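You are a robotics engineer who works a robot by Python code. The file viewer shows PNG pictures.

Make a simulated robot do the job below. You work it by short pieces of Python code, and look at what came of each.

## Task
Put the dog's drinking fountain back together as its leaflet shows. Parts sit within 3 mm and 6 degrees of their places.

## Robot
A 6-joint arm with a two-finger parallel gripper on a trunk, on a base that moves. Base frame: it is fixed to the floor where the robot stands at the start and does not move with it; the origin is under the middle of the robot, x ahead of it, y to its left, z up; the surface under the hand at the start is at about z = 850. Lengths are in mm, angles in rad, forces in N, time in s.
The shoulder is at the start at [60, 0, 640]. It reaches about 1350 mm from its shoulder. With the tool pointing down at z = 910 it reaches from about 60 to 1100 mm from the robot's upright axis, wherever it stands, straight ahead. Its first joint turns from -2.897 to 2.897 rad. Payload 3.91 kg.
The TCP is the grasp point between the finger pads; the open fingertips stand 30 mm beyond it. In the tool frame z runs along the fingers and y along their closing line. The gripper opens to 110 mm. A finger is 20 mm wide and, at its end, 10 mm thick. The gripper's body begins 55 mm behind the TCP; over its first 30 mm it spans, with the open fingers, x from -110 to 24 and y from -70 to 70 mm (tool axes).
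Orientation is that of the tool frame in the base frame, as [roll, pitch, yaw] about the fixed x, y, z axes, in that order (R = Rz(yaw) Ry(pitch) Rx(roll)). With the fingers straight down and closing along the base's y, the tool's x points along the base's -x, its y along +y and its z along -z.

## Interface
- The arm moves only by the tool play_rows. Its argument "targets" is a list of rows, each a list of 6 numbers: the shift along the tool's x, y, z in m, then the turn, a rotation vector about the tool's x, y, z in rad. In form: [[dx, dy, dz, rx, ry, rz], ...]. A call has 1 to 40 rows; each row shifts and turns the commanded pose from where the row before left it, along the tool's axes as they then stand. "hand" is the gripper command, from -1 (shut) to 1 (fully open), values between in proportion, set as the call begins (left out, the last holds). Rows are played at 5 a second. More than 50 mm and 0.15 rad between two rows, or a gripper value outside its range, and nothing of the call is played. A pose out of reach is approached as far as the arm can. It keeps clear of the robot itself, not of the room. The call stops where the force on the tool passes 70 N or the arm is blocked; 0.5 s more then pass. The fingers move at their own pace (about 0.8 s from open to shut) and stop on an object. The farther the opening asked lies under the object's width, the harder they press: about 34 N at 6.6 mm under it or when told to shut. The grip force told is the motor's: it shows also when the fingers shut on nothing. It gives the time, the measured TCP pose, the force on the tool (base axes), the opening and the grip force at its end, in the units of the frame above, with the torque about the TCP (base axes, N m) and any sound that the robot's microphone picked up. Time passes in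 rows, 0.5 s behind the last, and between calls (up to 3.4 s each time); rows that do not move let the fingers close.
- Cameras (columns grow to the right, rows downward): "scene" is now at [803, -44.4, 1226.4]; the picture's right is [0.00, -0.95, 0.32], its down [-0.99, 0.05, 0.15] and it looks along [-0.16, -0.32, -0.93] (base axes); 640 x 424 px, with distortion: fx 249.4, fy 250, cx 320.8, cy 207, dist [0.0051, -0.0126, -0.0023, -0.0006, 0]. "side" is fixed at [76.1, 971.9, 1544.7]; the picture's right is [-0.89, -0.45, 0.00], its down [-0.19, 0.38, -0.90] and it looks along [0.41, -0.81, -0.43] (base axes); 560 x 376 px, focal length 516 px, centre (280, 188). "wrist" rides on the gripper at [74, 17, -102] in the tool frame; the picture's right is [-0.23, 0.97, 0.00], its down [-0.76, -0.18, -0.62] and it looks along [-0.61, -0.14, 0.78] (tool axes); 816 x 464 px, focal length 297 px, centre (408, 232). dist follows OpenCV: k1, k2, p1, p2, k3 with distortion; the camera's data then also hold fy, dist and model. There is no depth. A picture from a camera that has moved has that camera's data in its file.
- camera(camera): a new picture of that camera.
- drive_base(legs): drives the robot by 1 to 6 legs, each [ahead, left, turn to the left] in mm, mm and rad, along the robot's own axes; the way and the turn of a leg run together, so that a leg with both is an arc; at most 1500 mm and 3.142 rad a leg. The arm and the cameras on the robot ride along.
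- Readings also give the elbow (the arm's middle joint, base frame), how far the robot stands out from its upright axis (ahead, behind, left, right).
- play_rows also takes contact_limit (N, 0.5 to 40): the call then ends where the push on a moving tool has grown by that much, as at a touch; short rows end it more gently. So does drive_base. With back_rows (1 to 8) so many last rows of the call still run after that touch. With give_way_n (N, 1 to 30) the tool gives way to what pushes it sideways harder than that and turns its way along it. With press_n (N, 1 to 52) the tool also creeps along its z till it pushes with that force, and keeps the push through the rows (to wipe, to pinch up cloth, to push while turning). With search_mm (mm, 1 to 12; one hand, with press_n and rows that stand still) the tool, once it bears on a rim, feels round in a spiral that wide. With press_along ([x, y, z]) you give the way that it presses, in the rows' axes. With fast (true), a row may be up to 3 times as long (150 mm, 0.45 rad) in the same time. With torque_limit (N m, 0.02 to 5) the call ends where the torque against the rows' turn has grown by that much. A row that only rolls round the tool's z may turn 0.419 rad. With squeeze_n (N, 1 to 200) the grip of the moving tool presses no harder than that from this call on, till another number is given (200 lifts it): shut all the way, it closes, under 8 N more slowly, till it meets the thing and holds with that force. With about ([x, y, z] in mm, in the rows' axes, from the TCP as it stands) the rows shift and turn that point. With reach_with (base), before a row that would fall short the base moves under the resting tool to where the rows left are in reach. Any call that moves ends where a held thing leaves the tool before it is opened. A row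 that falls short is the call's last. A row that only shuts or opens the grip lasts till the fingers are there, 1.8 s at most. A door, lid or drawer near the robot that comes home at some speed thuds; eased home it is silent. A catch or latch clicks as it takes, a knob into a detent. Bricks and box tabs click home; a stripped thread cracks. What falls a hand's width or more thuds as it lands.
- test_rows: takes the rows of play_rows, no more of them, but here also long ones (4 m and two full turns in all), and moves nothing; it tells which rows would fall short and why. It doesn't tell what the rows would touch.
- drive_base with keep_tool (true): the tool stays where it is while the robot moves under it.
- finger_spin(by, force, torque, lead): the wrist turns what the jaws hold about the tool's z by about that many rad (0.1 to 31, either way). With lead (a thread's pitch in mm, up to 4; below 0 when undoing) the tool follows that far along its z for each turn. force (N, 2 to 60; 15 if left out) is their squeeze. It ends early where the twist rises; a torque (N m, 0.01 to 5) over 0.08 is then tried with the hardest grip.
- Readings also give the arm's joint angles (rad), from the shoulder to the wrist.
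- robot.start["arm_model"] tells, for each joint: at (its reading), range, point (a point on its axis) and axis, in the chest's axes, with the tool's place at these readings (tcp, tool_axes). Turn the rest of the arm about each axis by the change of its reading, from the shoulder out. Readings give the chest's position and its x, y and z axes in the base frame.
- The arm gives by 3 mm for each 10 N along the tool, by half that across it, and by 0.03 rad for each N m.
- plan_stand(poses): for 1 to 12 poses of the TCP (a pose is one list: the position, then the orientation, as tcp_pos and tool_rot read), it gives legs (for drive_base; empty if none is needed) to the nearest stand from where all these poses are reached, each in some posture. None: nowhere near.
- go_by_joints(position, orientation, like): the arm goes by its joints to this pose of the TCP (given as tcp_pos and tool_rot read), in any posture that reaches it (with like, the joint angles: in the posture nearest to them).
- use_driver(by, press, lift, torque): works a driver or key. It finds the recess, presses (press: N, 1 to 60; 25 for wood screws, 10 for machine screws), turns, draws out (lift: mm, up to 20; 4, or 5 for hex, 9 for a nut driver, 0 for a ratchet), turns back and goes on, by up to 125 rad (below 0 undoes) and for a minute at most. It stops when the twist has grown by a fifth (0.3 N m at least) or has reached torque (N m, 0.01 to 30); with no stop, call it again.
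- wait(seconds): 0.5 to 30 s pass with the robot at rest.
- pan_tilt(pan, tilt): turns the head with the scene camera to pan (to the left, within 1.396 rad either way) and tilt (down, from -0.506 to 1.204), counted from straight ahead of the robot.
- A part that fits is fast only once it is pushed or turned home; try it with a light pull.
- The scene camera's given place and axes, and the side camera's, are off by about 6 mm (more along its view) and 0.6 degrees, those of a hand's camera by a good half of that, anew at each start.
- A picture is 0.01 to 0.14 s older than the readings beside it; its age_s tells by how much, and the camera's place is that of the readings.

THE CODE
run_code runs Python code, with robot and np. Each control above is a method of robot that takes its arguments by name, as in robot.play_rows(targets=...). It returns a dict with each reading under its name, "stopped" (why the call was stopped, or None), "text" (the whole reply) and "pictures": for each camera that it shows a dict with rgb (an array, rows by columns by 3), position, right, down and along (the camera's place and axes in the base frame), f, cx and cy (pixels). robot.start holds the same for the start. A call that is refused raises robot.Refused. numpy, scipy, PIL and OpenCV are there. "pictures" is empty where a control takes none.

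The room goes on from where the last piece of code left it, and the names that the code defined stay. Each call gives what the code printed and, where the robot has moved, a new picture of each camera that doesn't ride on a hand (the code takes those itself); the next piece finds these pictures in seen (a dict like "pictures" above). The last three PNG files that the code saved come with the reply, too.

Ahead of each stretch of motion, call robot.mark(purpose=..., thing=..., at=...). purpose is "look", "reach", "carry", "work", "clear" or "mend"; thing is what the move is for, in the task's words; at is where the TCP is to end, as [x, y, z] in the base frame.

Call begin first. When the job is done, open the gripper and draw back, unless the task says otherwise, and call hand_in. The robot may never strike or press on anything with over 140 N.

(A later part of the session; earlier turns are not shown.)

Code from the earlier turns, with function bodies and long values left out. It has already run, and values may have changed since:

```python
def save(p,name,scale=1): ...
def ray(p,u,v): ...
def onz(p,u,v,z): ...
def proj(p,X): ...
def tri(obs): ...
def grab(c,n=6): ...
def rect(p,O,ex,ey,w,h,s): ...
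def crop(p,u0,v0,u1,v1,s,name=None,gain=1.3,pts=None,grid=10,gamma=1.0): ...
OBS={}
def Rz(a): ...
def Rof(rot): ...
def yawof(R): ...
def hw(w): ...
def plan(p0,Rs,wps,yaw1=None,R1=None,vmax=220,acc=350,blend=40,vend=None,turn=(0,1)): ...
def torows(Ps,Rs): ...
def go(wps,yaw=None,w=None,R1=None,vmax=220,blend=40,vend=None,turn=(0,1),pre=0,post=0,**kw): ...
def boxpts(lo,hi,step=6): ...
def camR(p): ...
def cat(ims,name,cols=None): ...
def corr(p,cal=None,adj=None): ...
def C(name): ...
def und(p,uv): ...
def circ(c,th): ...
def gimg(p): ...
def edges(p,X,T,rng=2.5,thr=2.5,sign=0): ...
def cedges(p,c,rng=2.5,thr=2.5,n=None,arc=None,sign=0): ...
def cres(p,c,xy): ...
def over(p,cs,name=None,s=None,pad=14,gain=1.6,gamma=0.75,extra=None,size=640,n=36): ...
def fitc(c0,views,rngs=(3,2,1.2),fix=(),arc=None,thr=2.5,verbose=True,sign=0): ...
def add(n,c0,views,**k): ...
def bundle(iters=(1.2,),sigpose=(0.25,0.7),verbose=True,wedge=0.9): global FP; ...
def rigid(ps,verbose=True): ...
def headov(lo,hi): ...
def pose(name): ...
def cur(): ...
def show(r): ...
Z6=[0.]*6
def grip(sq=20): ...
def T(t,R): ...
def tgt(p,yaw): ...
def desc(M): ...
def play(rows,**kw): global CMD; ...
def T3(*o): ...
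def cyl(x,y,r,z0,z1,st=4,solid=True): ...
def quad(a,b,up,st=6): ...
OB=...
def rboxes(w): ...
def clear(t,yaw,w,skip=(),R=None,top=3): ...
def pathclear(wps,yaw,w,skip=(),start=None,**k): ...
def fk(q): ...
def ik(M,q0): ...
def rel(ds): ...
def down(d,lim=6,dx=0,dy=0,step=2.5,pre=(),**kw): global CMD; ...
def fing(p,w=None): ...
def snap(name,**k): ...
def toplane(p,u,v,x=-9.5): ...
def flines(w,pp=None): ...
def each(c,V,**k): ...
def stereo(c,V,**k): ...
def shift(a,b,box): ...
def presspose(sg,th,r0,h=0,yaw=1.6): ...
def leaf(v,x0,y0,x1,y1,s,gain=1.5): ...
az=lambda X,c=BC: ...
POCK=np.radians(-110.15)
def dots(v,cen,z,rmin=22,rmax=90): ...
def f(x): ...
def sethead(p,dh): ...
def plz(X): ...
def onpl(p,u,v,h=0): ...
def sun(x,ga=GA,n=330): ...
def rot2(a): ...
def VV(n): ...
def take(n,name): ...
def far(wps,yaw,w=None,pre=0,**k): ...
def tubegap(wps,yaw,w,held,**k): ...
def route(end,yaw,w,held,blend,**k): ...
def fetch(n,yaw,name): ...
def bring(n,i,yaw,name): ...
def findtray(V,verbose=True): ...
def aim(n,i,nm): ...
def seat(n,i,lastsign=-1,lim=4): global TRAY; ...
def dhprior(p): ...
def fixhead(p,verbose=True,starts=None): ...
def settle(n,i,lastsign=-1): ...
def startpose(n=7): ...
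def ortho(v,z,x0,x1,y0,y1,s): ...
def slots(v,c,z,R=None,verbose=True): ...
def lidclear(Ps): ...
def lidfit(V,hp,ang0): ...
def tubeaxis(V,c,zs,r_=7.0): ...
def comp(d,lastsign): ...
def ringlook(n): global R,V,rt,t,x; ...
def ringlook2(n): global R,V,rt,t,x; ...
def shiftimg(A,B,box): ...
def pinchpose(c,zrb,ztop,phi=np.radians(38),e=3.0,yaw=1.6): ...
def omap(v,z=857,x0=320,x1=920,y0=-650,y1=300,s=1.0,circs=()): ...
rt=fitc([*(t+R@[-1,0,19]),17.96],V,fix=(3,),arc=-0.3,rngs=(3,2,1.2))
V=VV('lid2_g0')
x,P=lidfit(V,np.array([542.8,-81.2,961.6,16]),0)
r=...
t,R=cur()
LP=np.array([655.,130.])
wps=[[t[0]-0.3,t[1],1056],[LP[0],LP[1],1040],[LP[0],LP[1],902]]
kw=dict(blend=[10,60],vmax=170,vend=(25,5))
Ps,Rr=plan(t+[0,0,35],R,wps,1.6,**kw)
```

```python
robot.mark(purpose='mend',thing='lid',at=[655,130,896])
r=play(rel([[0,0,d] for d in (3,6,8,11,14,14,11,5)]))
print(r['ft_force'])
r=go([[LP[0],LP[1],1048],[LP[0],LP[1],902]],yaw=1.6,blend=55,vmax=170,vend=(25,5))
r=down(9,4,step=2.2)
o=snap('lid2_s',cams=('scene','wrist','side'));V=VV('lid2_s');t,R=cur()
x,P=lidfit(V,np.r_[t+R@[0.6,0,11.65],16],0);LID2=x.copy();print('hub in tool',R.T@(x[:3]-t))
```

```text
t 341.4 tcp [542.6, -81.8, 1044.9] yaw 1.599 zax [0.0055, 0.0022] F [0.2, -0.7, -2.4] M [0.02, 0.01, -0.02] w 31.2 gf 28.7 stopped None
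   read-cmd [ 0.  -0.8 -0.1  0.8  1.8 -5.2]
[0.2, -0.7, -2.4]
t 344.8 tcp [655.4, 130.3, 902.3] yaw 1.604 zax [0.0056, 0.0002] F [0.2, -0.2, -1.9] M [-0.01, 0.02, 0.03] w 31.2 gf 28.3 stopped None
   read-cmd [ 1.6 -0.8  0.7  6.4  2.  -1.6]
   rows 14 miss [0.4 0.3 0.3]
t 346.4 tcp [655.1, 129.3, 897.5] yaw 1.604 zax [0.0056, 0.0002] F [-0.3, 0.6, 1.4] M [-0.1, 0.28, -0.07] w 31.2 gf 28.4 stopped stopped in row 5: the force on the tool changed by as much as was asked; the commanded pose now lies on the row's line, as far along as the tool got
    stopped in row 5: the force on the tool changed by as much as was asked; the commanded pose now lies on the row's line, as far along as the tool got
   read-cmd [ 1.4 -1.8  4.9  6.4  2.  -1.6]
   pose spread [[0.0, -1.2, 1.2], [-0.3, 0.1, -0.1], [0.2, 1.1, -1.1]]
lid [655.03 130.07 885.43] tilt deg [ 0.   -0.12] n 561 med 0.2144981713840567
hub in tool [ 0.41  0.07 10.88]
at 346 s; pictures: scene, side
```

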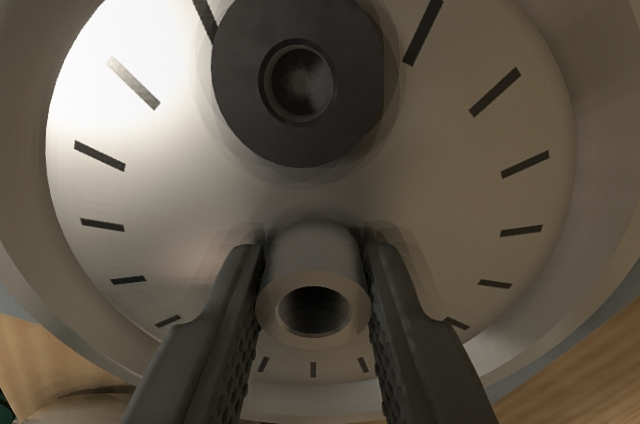

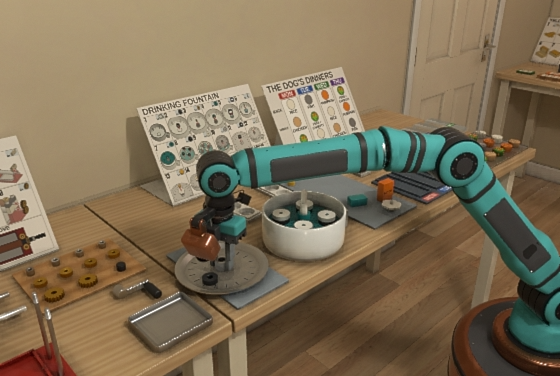

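```python
t,R=cur();cx=np.array([543.0,-81.6])
robot.mark(purpose='mend',thing='tray',at=[543,-81.6,951])
wps=[[t[0],t[1],1045],[cx[0],cx[1],1062],[cx[0],cx[1],952]]
r=go(wps,yaw=1.2,w=46,pre=2,blend=[70,22],vmax=190,vend=(25,8),turn=(0.15,0.7))
o=snap('tr2_g0',cams=('scene','wrist','side'));V=VV('tr2_g0');t,R=cur()
hb=fitc([*cx,935,16.1],V,fix=(3,),arc=0,rngs=(4,3,2,1.2));print('hub in tool',R.T@(hb[:3]-t))
cat([over(C(v),[hb],size=700,pad=80) for v in V],'a.png');save(OBS['tr2_g0_wr'],'b.png',1.5)
```

```text
t 351.4 tcp [541.3, -81.9, 951.7] yaw 1.201 zax [-0.0033, 0.0013] F [0.0, -0.6, 0.1] M [0.01, -0.03, 0.02] w 46.2 gf 0.0 stopped None
   read-cmd [-0.8 -0.7 -1.4  1.1  0.8 -0.5]
   rows 19 miss [-1.7 -0.3 -0.3]
   pose spread [[-0.2, -0.8, -0.0], [0.6, -0.2, -0.1], [-0.4, 1.0, 0.1]]
[542.81 -81.22 934.26  16.1 ] [(52, 0.26), (59, 0.33)]
hub in tool [-0.35 -1.32 17.46]
at 351 s; pictures: scene, side, a.png, b.png
```

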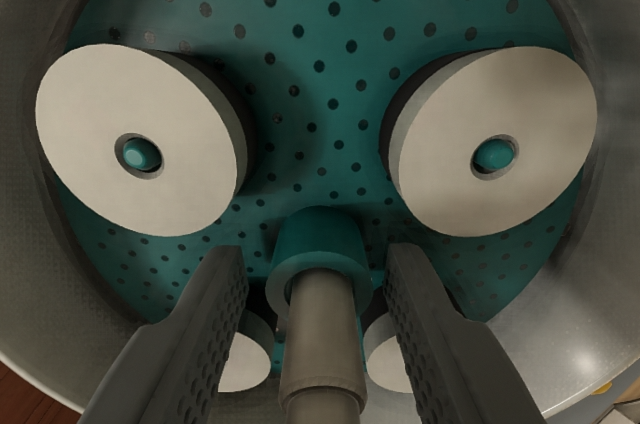

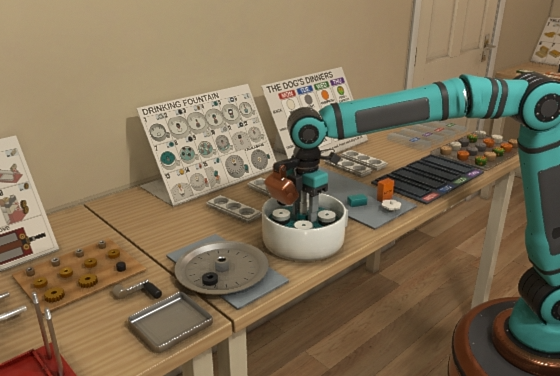

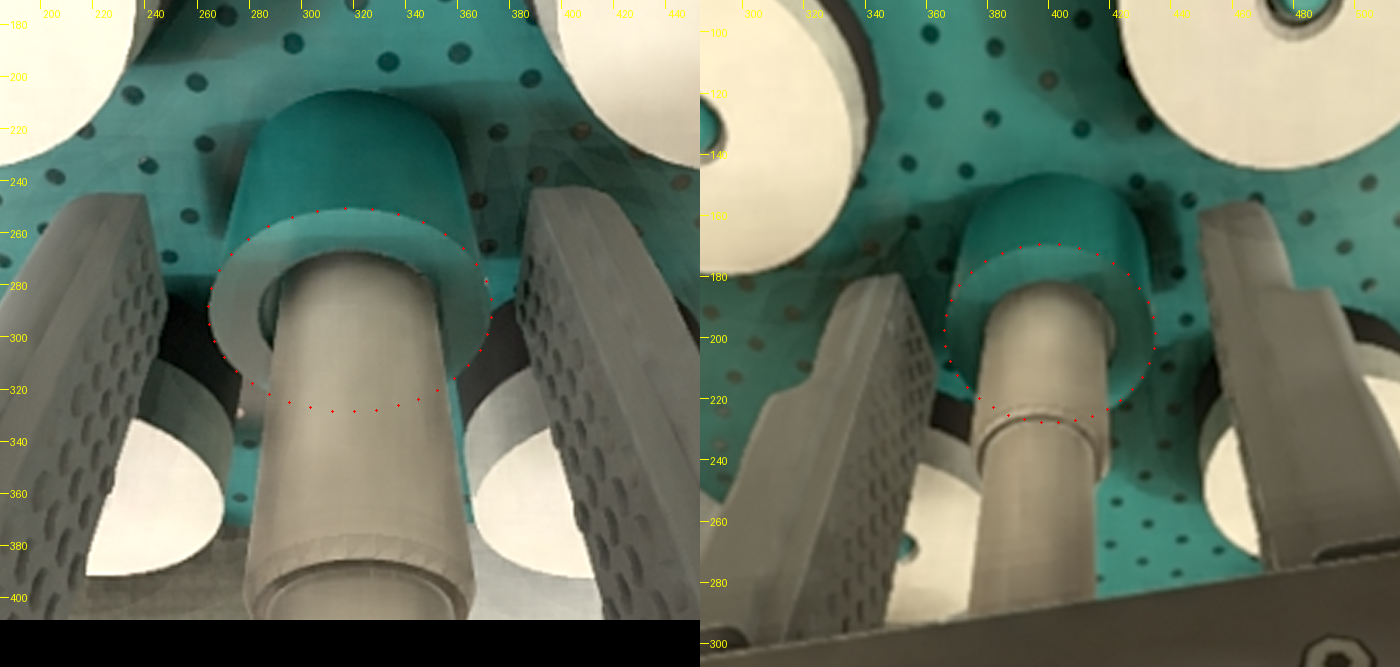

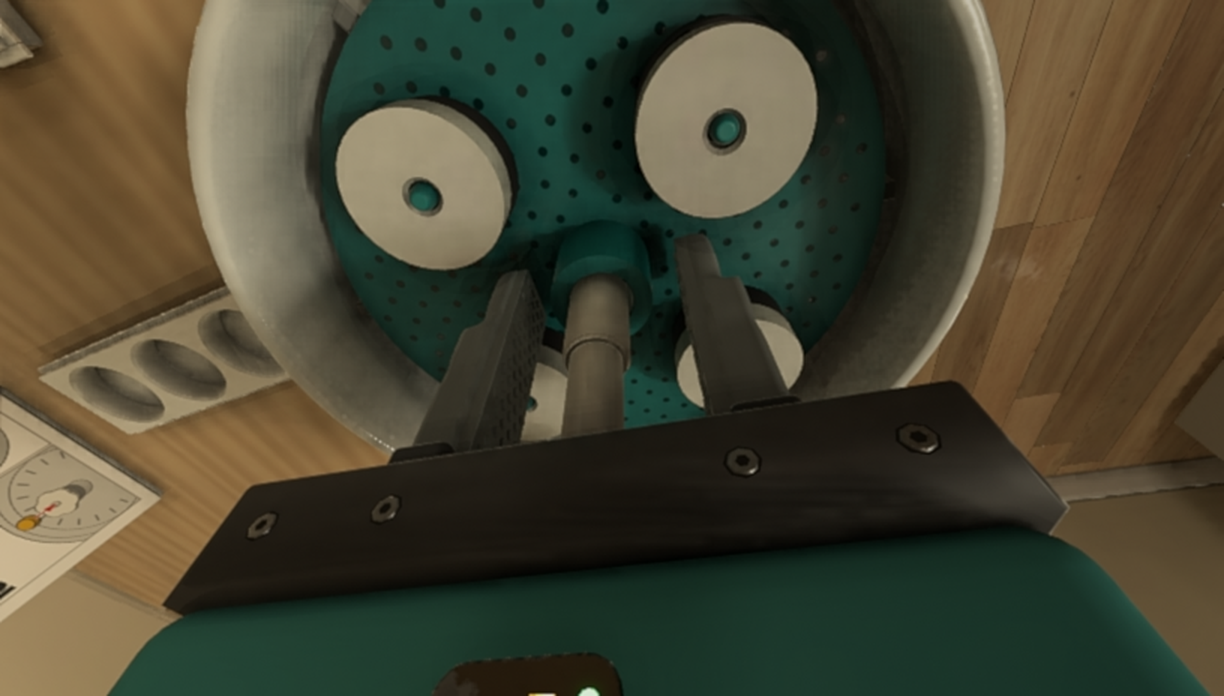

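```python
def discs(V,c,z,a0):
    o=[]
    for k in range(4):
        a=np.radians(a0+90*k);q=[c[0]+58*np.cos(a),c[1]+58*np.sin(a),z,22.2]
        f=fitc(q,V,fix=(2,3),rngs=(5,3,2,1.2),verbose=False);o.append((az(f,c),np.linalg.norm(f[:2]-c[:2]),f))
    print('discs',[(round(a,1),round(r_,1)) for a,r_,_ in o],'mean mod 90',np.mean([a%90 for a,_,_ in o]));return o
D=discs(V,hb,931,24.2);print('nominal',(np.degrees(POCK)+45)%90)
cat([over(C(v),[d[2] for d in D],size=700,pad=10) for v in V],'a.png')
r=play(rel([[1.1,-0.2,-2.2]]),hand=hw(40));r=grip(25)
```

```text
discs [(22.8, np.float64(57.3)), (113.7, np.float64(57.8)), (-157.5, np.float64(57.5)), (-67.3, np.float64(58.0))] mean mod 90 22.93817951591976
nominal 24.849999999999994
t 352.0 tcp [541.5, -81.0, 949.5] yaw 1.201 zax [-0.005, -0.0002] F [0.2, -0.2, -0.1] M [-0.04, 0.01, -0.02] w 40.5 gf 0.0 stopped None
   read-cmd [-1.7  0.4 -1.4 -0.6 -0.7 -0.5]
t 353.2 tcp [541.4, -81.4, 949.9] yaw 1.203 zax [-0.0063, -0.0008] F [0.7, 0.5, 1.6] M [0.13, -0.16, -0.1] w 30.2 gf 20.6 stopped None
    mean force: [0.52, -0.38, 1.25]
   read-cmd [-1.8  0.  -1.  -1.9 -1.3  1.5]
at 353 s; pictures: scene, side, a.png
```

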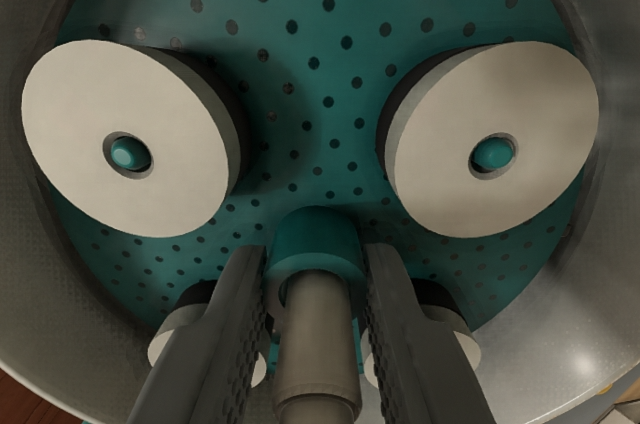

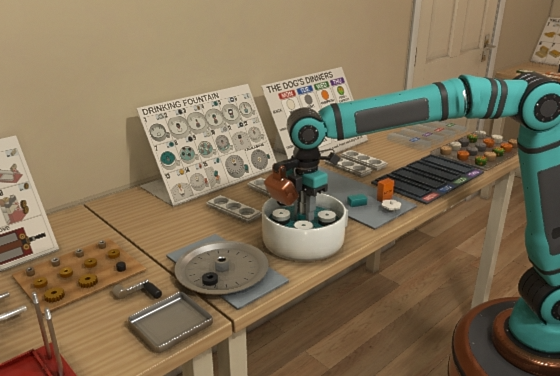

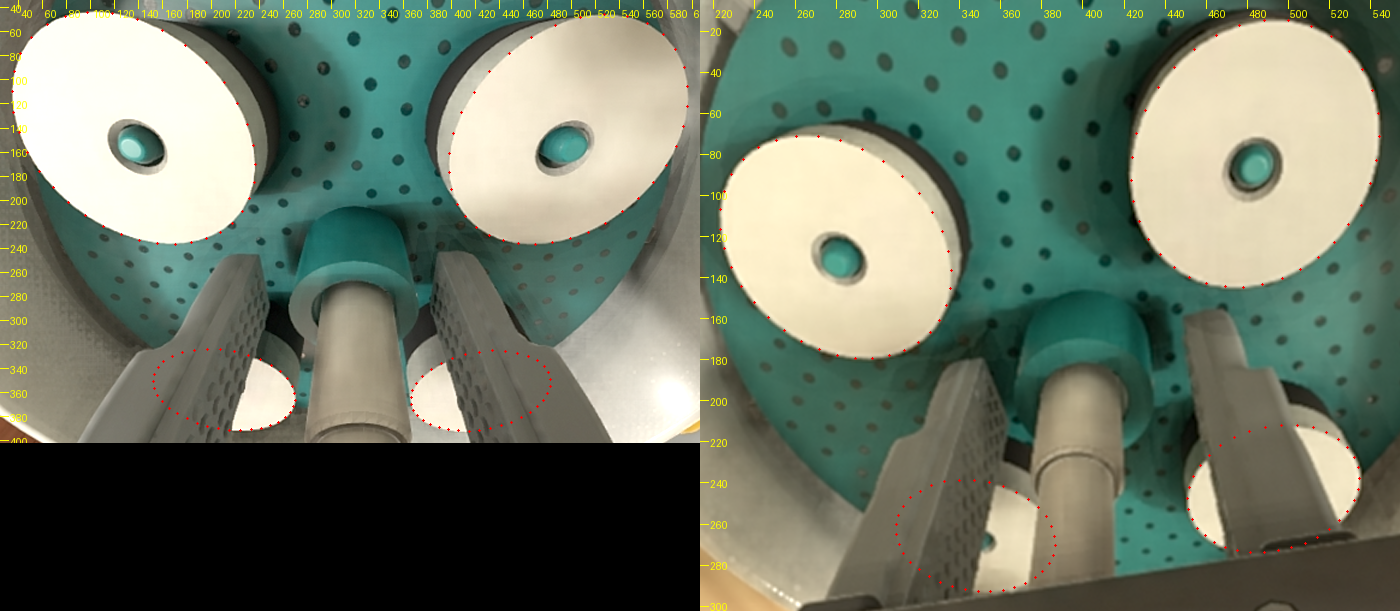

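```python
TP=np.array([602.,-417.])
robot.mark(purpose='mend',thing='tray with discs',at=[602,-417,902])
r=play(rel([[0.2,0,3],[0.2,0,6],[0.2,0,8],[0.2,0,10],[0,0,12],[0,0,14],[0,0,16],[0,0,16],[0,0,12],[0,0,5]]))
o=snap('tr2_up',cams=('scene','wrist','side'))
crop(OBS['tr2_up_si'],245,130,365,270,6,'a.png')
```

```text
t 355.6 tcp [544.1, -81.2, 1051.8] yaw 1.203 zax [-0.0067, -0.0017] F [0.1, -0.3, -2.1] M [0.0, 0.01, -0.01] w 30.2 gf 19.9 stopped None
   read-cmd [ 0.3  0.3 -1.1 -2.3 -2.2  1.5]
   pose spread [[0.1, -0.1, -0.1], [0.2, -0.2, -0.2], [-0.3, 0.3, 0.2]]
at 356 s; pictures: scene, side, a.png
```

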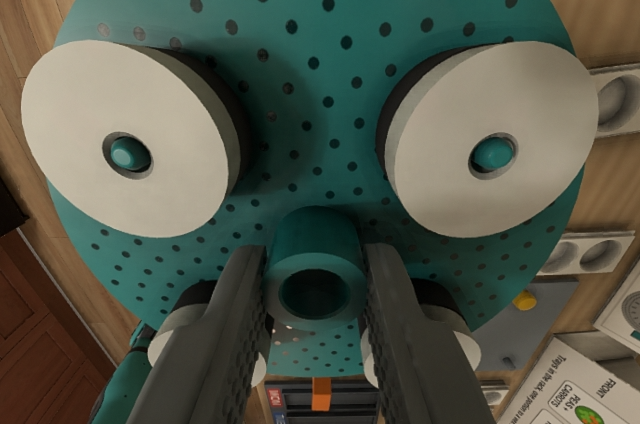

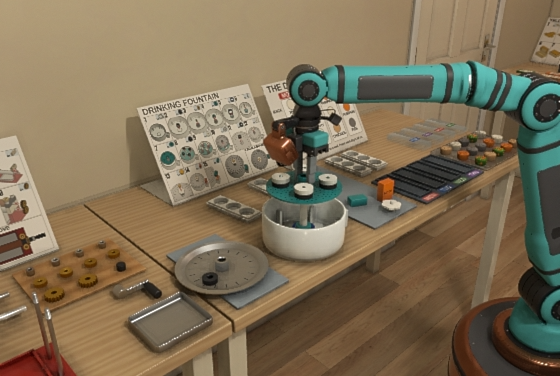

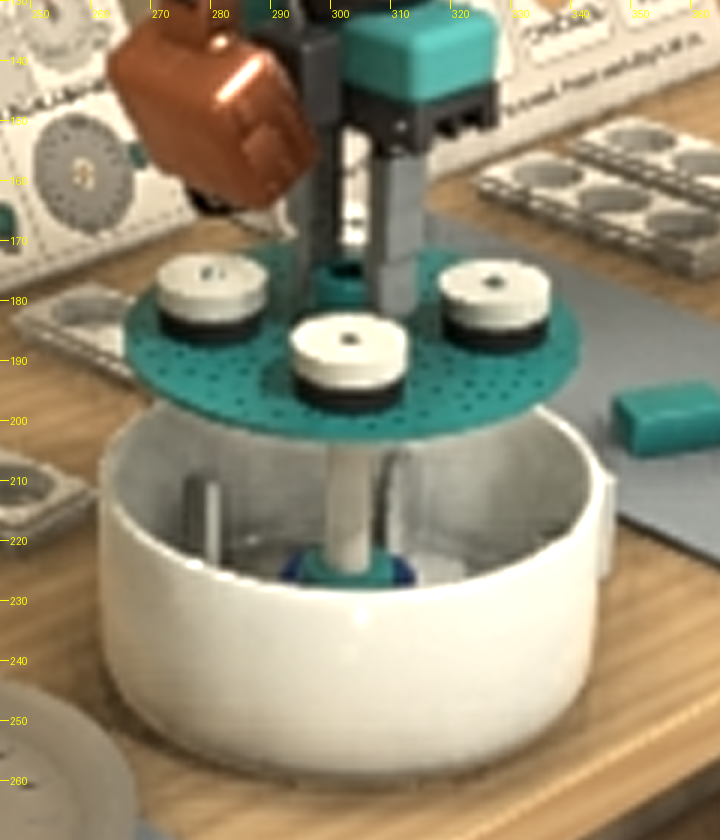

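```python
r=go([[TP[0],TP[1],1048],[TP[0],TP[1],908]],yaw=1.2,blend=90,vmax=190,vend=(25,5))
r=down(9,3.5,step=2.2)
o=snap('tr2_s',cams=('scene','wrist','side'));V=VV('tr2_s');t,R=cur()
hb=fitc([*(t+R@[0,0,15.4]),16.1],V,fix=(3,),arc=0,rngs=(3,2,1.2));print('hub in tool',R.T@(hb[:3]-t));TR2=hb.copy()
D=discs(V,hb,hb[2]-3.3,23)
```

```text
t 359.2 tcp [601.6, -419.0, 907.7] yaw 1.191 zax [0.0024, -0.001] F [-0.2, 0.0, -1.4] M [0.06, -0.03, -0.02] w 30.2 gf 20.4 stopped None
   read-cmd [-0.4 -2.1 -0.1  0.4 -4.8 -9. ]
   rows 16 miss [-0.4 -2.  -0.3]
t 360.6 tcp [601.3, -417.5, 904.9] yaw 1.191 zax [0.0007, -0.0024] F [-0.6, -0.3, -1.2] M [-0.03, 0.01, -0.01] w 30.2 gf 20.3 stopped stopped in row 4: the force on the tool changed by as much as was asked; the commanded pose now lies on the row's line, as far along as the tool got
    stopped in row 4: the force on the tool changed by as much as was asked; the commanded pose now lies on the row's line, as far along as the tool got
   read-cmd [-0.7 -0.7  6.1 -1.3 -6.2 -9. ]
   pose spread [[1.1, -0.4, 0.3], [-0.1, -0.0, -0.0], [-1.1, 0.5, -0.2]]
[ 600.47 -416.07  888.48   16.1 ] [(63, 0.34), (45, 0.2)]
hub in tool [-1.08  0.11 16.15]
discs [(22.3, np.float64(57.3)), (113.7, np.float64(58.1)), (-158.2, np.float64(58.1)), (-67.9, np.float64(58.0))] mean mod 90 22.48816499699303
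at 361 s; pictures: scene, side
```

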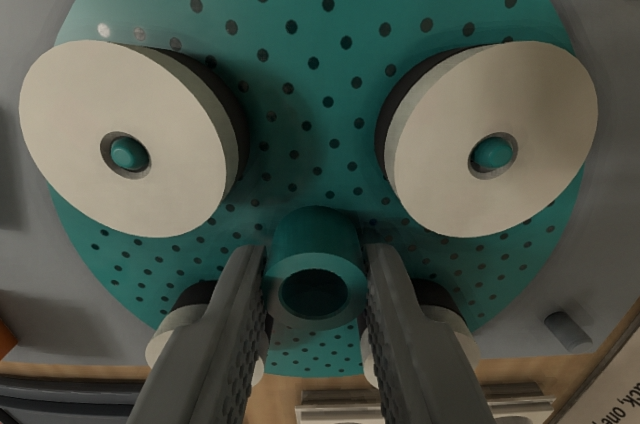

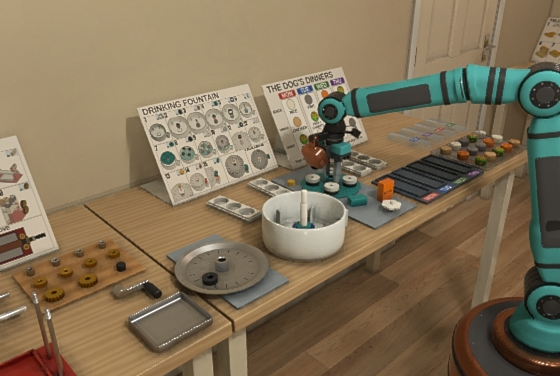

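```python
AX=np.array([543.0,-81.7])
OB['tubeasm']=np.concatenate([cyl(*AX,9,900,965,2),cyl(*AX,7,965,996,2)]);OB.pop('lid',None);OB.pop('ring',None)
OB['pumpasm']=cyl(*AX,29,862,893)
t1,R1=presspose(-1,0.17,24,h=6);t,R=cur()
up=t1-R1[:,2]*125
robot.mark(purpose='mend',thing='pump cover',at=list(map(float,t1)))
wps=[[t[0],t[1],1040],[up[0]+8,up[1]-90,1066],up];kw=dict(R1=R1,vmax=210,blend=[80,30],turn=(0.2,1))
pathclear(wps,None,46,**kw)
r=go(wps,w=44,pre=2,**kw)
o=snap('cv2_h');V=VV('cv2_h')
cv=fitc([*AX,900,19.2],V,fix=(3,),arc=0.5,rngs=(3,2,1.2));sv=fitc([*AX,892.6,29],V,fix=(3,),arc=0.5,rngs=(3,2,1.2));tt=fitc([*AX,995.5,6.1],V,fix=(3,),rngs=(3,2,1.2))
cat([over(C(v),[cv,sv,tt],size=700,pad=40) for v in V],'a.png')
pathclear([t1],None,0,R1=R1)
```

```text
path clearance [((37.9, 'tubeasm', 'f1'), 12), ((38.4, 'tubeasm', 'f1'), 12), ((39.4, 'tubeasm', 'f1'), 13)] rows 16
t 365.0 tcp [538.3, -33.0, 1059.4] yaw 1.603 zax [0.0119, -0.1659] F [-0.5, 0.2, 0.5] M [-0.01, 0.01, -0.02] w 43.8 gf 0.1 stopped None
   read-cmd [-1.5 -0.3 -0.6  2.8 -2.9 -4.8]
   rows 18 miss [-3.23 -1.5   1.41]
   pose spread [[0.4, -0.6, 0.1], [0.3, -0.5, -0.2], [-0.7, 1.1, 0.0]]
[542.06 -80.27 899.24  19.2 ] [(9, 0.61), (11, 0.29)]
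[543.21 -81.13 894.21  29.  ] [(11, 0.09), (11, 0.07)]
[544.2  -81.08 995.2    6.1 ] [(23, 0.33), (28, 0.3)]
path clearance [((5.2, 'tubeasm', 'f1'), 6), ((5.7, 'tubeasm', 'f1'), 6), ((6.0, 'tubeasm', 'f1'), 5)] rows 7
at 365 s; pictures: scene, side, a.png
```

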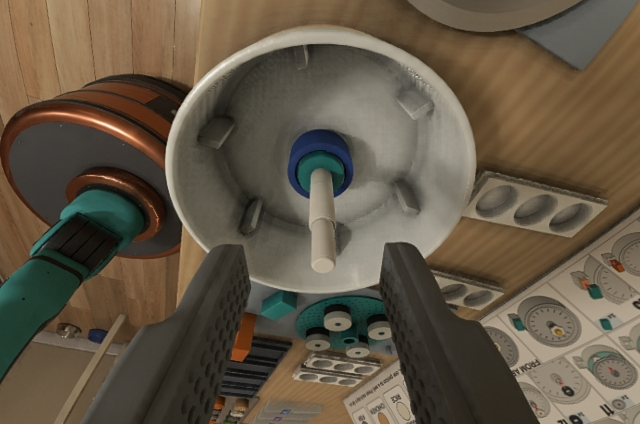

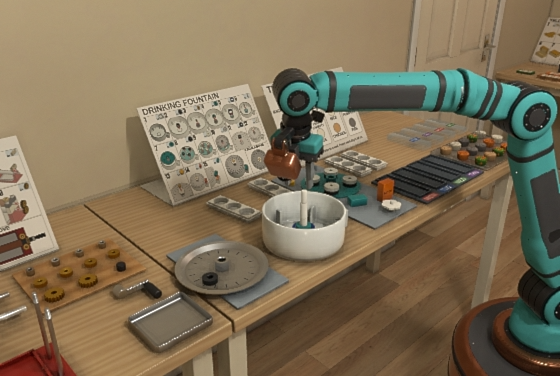

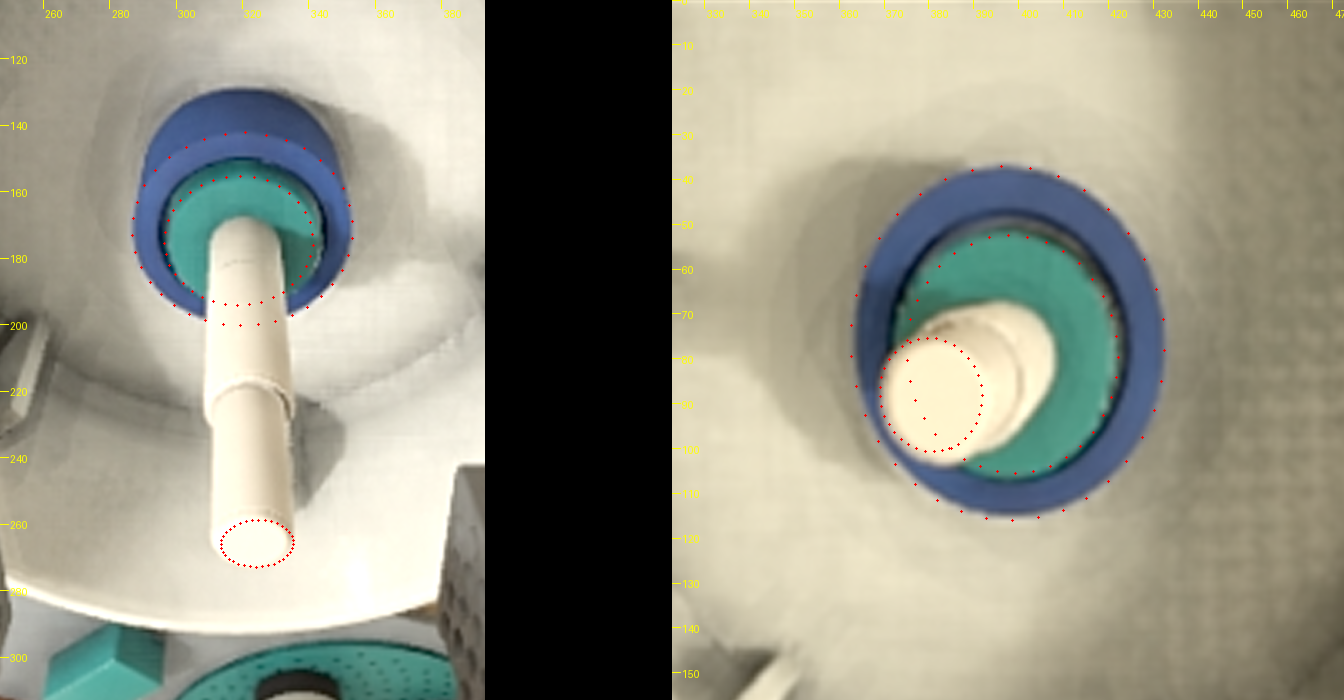

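```python
r=go([t1+[0.5,0.5,0]],R1=R1,w=0,vmax=110,vend=(25,6),squeeze_n=200)
o=snap('cv2_p');V=VV('cv2_p');t,R=cur()
cv=fitc([*AX,900,19.2],V,fix=(3,),arc=None,rngs=(3,2,1.2));tip=t+R@[0,0,30];print('tip-axis',tip-cv[:3],np.linalg.norm((tip-cv[:3])[:2]))
cat([over(C(v),[cv,sv],size=700,pad=40) for v in V],'a.png')
```

```text
t 367.0 tcp [545.2, -52.2, 934.2] yaw 1.605 zax [-0.0019, -0.1684] F [0.0, 0.1, -0.2] M [0.05, 0.03, 0.05] w 0.0 gf 27.1 stopped None
   read-cmd [ 1.  -0.3 -1.2 -4.3 -2.9 -0.8]
   rows 8 miss [ 2.55 -0.06 -0.6 ]
   pose spread [[0.8, -0.3, -0.0], [0.6, -0.8, 0.1], [-1.3, 1.1, -0.1]]
[542.95 -82.64 898.96  19.2 ] [(22, 0.51), (37, 0.53)]
tip-axis [ 1.46 25.68  5.71] 25.721423560782032
at 367 s; pictures: scene, side, a.png
```

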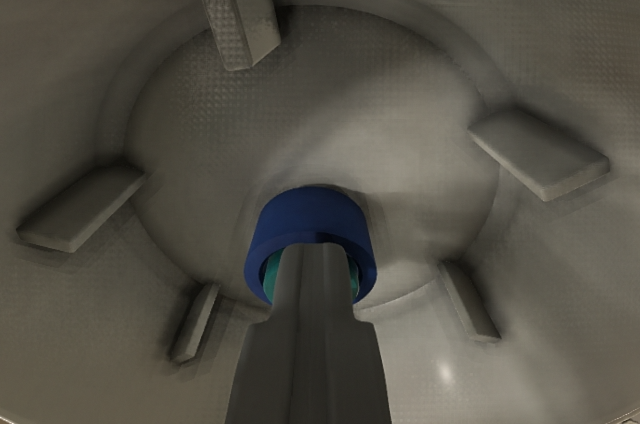

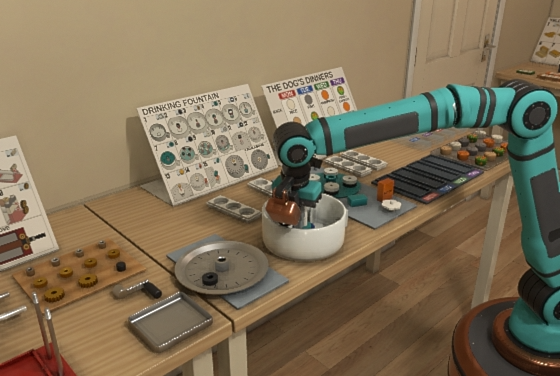

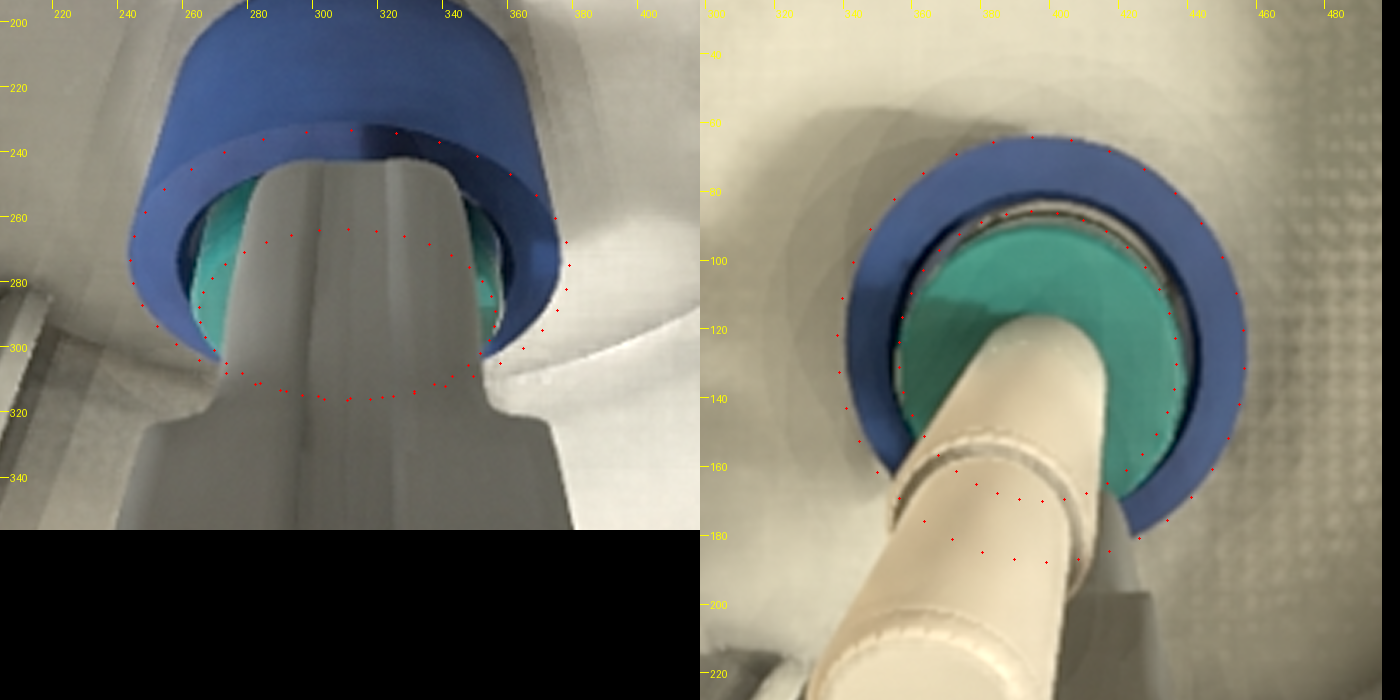

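```python
r=play(rel([[-0.5,-0.4,-1.3],[-0.4,-0.4,-1.2]]+[[0,0,-0.45]]*12),contact_limit=1.5)
if 'heard' not in r['text']:
    for pn in (3,4.5,6,8,11):
        r=play([Z6]*3,press_n=pn,press_along=list(map(float,cur()[1].T@[0,0,-1.])))
        if 'heard' in r['text']: break
```

```text
t 370.4 tcp [542.8, -52.1, 929.7] yaw 1.605 zax [0.0011, -0.1683] F [-0.2, -0.1, 1.3] M [0.0, 0.01, 0.0] w 0.0 gf 26.0 stopped stopped in row 14: the force on the tool changed by as much as was asked; the commanded pose now lies on the row's line, as far along as the tool got
    heard: snap
    stopped in row 14: the force on the tool changed by as much as was asked; the commanded pose now lies on the row's line, as far along as the tool got
   read-cmd [-0.5  0.5  2.2 -1.3 -2.8 -0.8]
at 370 s; pictures: scene, side
```

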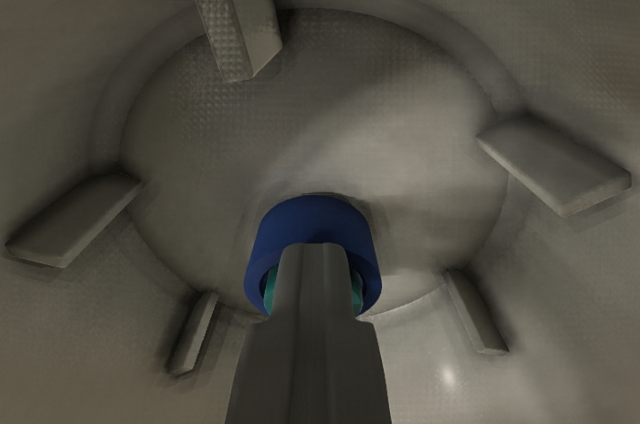

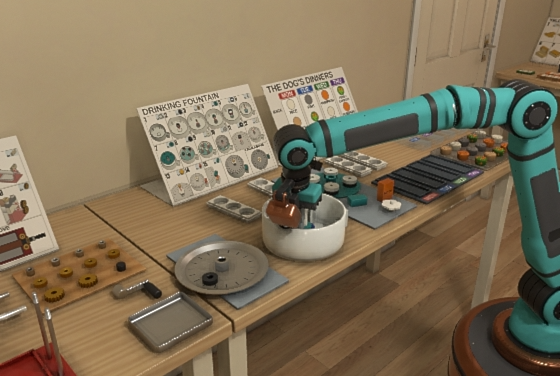

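```python
r=play([Z6]*6,press_n=14,press_along=list(map(float,cur()[1].T@[0,0,-1.])))
```

```text
t 371.8 tcp [542.7, -52.0, 929.2] yaw 1.603 zax [0.0029, -0.1721] F [0.3, 0.0, 13.8] M [-0.13, -0.01, -0.03] w 0.0 gf 27.3 stopped None
    mean force: [0.64, 0.71, 11.2]
   read-cmd [-0.6  0.6  1.7  0.5 -6.6 -2.8]
at 372 s; pictures: scene, side
```

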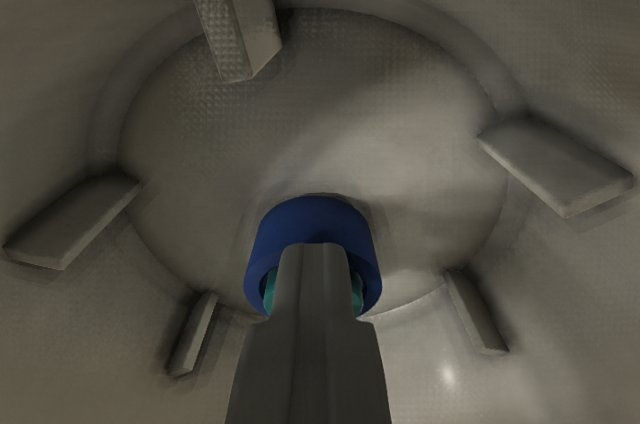

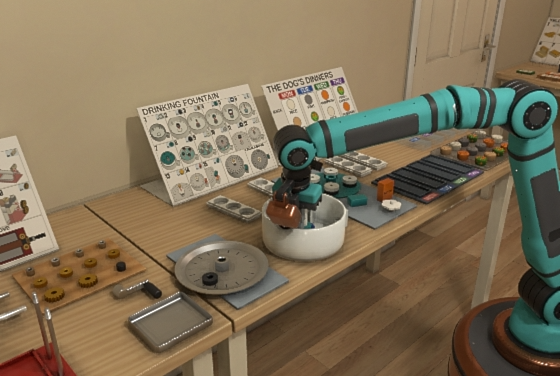

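```python
robot.mark(purpose='mend',thing='tube, for a light pull on pump and cover',at=[543,-81.7,1006])
r=play([[0,0,-0.006,0,0,0],[0,0,-0.012,0,0,0],[0,0,-0.012,0,0,0]])
t,R=cur();wps=[[AX[0],AX[1]+12,1000],[AX[0],AX[1],1006]];kw=dict(vmax=70,blend=10,vend=(20,4))
pathclear(wps,1.6,34,**kw)
r=go(wps,yaw=1.6,w=32,pre=1,**kw)
o=snap('pt0');V=VV('pt0');t,R=cur()
tt=fitc([*AX,995.8,6.1],V,fix=(3,),rngs=(4,3,2,1.2));print('tube top in tool',R.T@(tt[:3]-t))
cat([over(C(v),[tt,[*AX,900,19.2],[*AX,892.6,29]],size=700,pad=40) for v in V],'a.png')
```

```text
t 372.8 tcp [543.7, -46.1, 950.8] yaw 1.603 zax [-0.0012, -0.1693] F [-0.1, 0.0, 0.0] M [-0.02, -0.02, 0.0] w 0.0 gf 26.5 stopped None
   read-cmd [ 0.4  1.6 -6.3 -3.6 -3.8 -2.8]
path clearance [((7.8, 'tubeasm', 'f1'), 4), ((8.0, 'tubeasm', 'f1'), 3), ((8.8, 'tubeasm', 'f1'), 3)] rows 7
t 375.2 tcp [542.0, -83.1, 1007.4] yaw 1.605 zax [0.0006, 0.0] F [-0.8, 0.8, 0.6] M [-0.02, 0.0, -0.04] w 32.1 gf 0.1 stopped None
   read-cmd [-0.5  0.4 -4.7 -2.5 -3.9  1.2]
   rows 8 miss [-1.  -1.4  1.4]
   pose spread [[0.6, -1.0, -0.3], [1.1, -0.4, 0.4], [-1.7, 1.4, -0.0]]
[542.4  -81.62 995.38   6.1 ] [(52, 0.38), (34, 0.26)]
tube top in tool [-0.42 -1.01 12.36]
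at 375 s; pictures: scene, side, a.png
```

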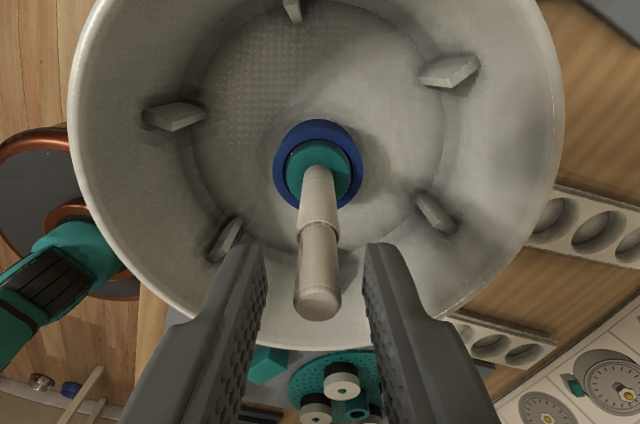

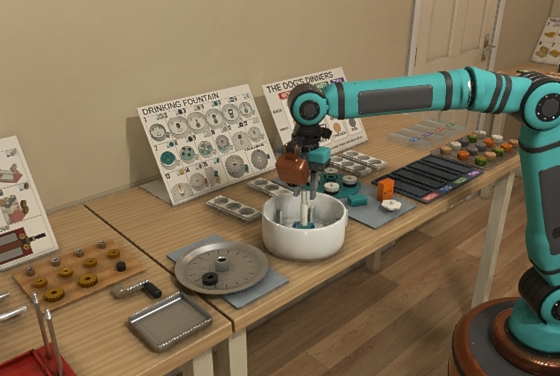

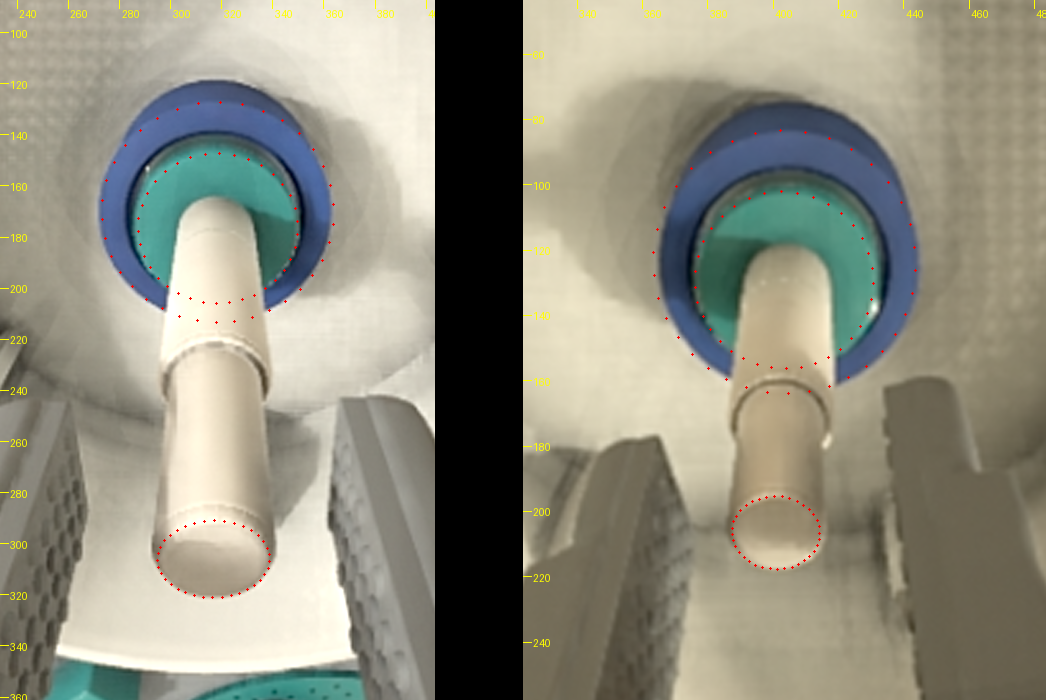

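```python
r=play(rel([[0.35,0.1,-0.3]]*3),hand=hw(20),contact_limit=5)
o=snap('pt1');V=VV('pt1');t,R=cur()
tt=fitc(tt,V,fix=(3,),rngs=(4,3,2,1.2));e=R.T@(tt[:3]-t);print('tube top in tool',e)
if abs(e[1])<0.6:
    r=grip(7);o=snap('pt2');f0=r['mean force'][2]
    if 'heard' not in r['text']:
        for i in range(6):
            r=play(rel([[0,0,0.25],[0,0,0.25]])+[Z6]*3)
            if r['mean force'][2]<-2.0 or 'heard' in r['text']: break
        o=snap('pt3')
        for b in ((275,120,360,150),(290,150,345,165),(295,290,340,322)): print(shiftimg(OBS['pt2_sc']['f32'],OBS['pt3_sc']['f32'],b))
```

```text
t 376.3 tcp [543.6, -81.9, 1007.2] yaw 1.597 zax [-0.0016, 0.002] F [0.6, -0.4, 0.6] M [0.01, 0.05, 0.0] w 20.0 gf 0.0 stopped None
   read-cmd [ 0.   1.3 -4.  -4.7 -1.9 -6.8]
   pose spread [[0.1, 0.0, 0.5], [0.2, -0.6, 0.0], [-0.4, 0.6, -0.5]]
[543.63 -81.02 995.17   6.1 ] [(57, 0.32), (34, 0.43)]
tube top in tool [-0.9  -0.18 11.49]
t 377.4 tcp [543.4, -82.1, 1006.9] yaw 1.602 zax [0.0065, 0.0032] F [-0.2, 0.1, -0.6] M [0.01, 0.0, 0.0] w 13.3 gf 8.8 stopped None
    mean force: [-0.08, 0.05, -0.12]
    heard: pop
   read-cmd [-0.2  1.1 -4.3  3.4 -0.7 -1.8]
   pose spread [[0.4, 0.3, 0.4], [0.4, -0.4, -0.1], [-0.8, 0.1, -0.3]]
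at 377 s; pictures: scene, side
```

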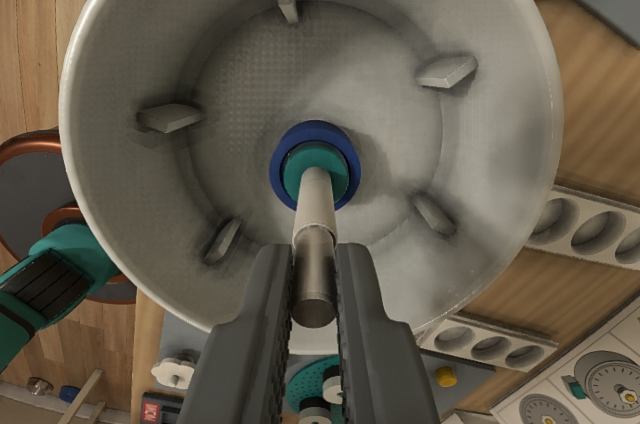

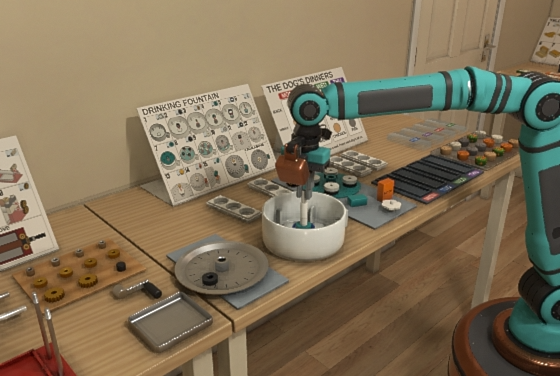

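```python
t1,R1=presspose(-1,0.17,23.5,h=4.5)
robot.mark(purpose='mend',thing='pump cover',at=list(map(float,t1)))
mid=t1-R1[:,2]*60
pathclear([mid],None,30,R1=R1)
r=go([mid],R1=R1,w=30,pre=2,vmax=90)
r=go([t1],R1=R1,w=0,vmax=80,vend=(20,5),squeeze_n=200)
o=snap('cv3_p');V=VV('cv3_p');t,R=cur()
sv=fitc([*AX,892.6,29],V,fix=(3,),rngs=(3,2,1.2));tip=t+R@[0,0,30];print('tip-axis',tip-[*sv[:2],sv[2]+7.4],np.linalg.norm((tip-sv[:3])[:2]))
cat([over(C(v),[sv],size=700,pad=40) for v in V],'a.png')
```

```text
path clearance [((7.9, 'tubeasm', 'f1'), 0), ((7.9, 'tubeasm', 'f1'), 0), ((8.0, 'tubeasm', 'f1'), 1)] rows 4
t 379.3 tcp [542.7, -44.5, 992.3] yaw 1.595 zax [-0.0035, -0.1713] F [-0.8, 0.4, 0.3] M [0.01, -0.04, 0.0] w 30.2 gf 0.1 stopped None
   read-cmd [ 0.4 -0.7 -4.9 -5.5 -2.4 -7.2]
   rows 6 miss [ 0.83 -1.51 -0.22]
t 380.9 tcp [542.6, -52.8, 933.5] yaw 1.602 zax [0.0069, -0.172] F [0.0, 0.9, -0.1] M [-0.02, 0.01, -0.01] w 0.0 gf 25.7 stopped None
   read-cmd [ 0.5 -0.5 -4.8 -3.6 -5.3 -5.6]
   rows 6 miss [0.43 0.34 0.12]
   pose spread [[0.3, -1.5, 0.3], [0.3, 0.0, 0.2], [-0.7, 1.5, -0.5]]
[542.56 -81.86 892.85  29.  ] [(48, 0.16), (54, 0.31)]
tip-axis [-0.11 25.34  3.42] 25.34248639395498
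at 381 s; pictures: scene, side, a.png
```

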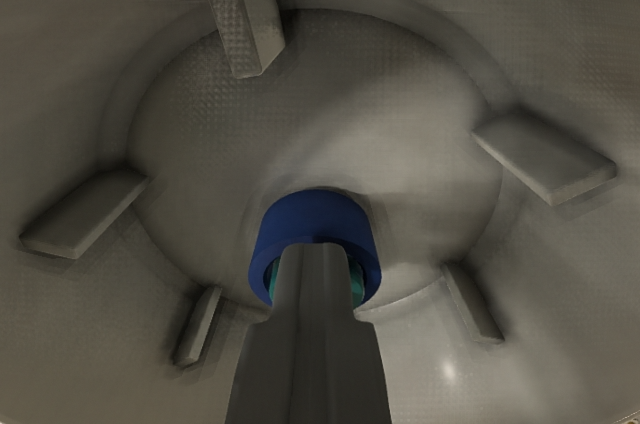

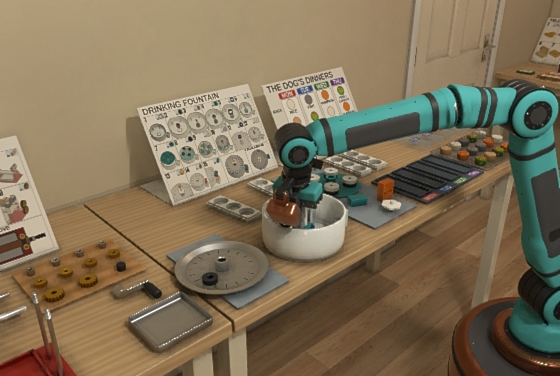

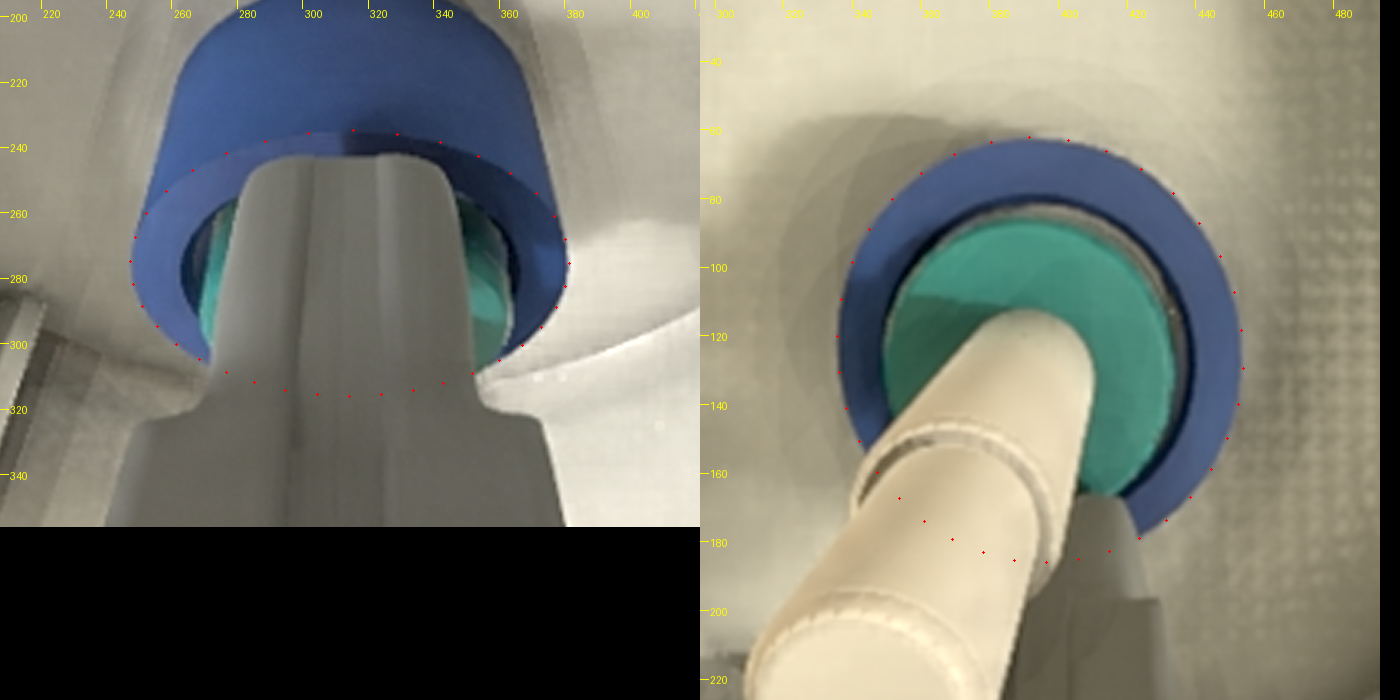

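```python
r=play(rel([[0,-0.4,-1.2],[0,-0.4,-1.0]]+[[0,0,-0.25]]*18),contact_limit=1.0)
n=0
while 'heard' not in r['text'] and n<8:
    r=play(rel([[0,0,-0.35]])+[Z6]*3);n+=1
    if r['mean force'][2]>6: break
o=snap('cv3_s');V=VV('cv3_s')
cat([over(C(v),[sv],size=700,pad=40) for v in V],'a.png')
```

```text
t 384.7 tcp [541.7, -52.9, 928.4] yaw 1.602 zax [0.0069, -0.172] F [0.4, 1.8, 1.6] M [0.04, -0.03, 0.0] w 0.0 gf 26.6 stopped stopped in row 17: the force on the tool changed by as much as was asked; the commanded pose now lies on the row's line, as far along as the tool got
    heard: snap
    stopped in row 17: the force on the tool changed by as much as was asked; the commanded pose now lies on the row's line, as far along as the tool got
   read-cmd [-0.5  0.2 -3.2 -3.6 -5.3 -5.6]
   pose spread [[-0.1, -0.7, -0.2], [0.4, 0.1, 0.2], [-0.3, 0.7, 0.0]]
at 385 s; pictures: scene, side, a.png
```

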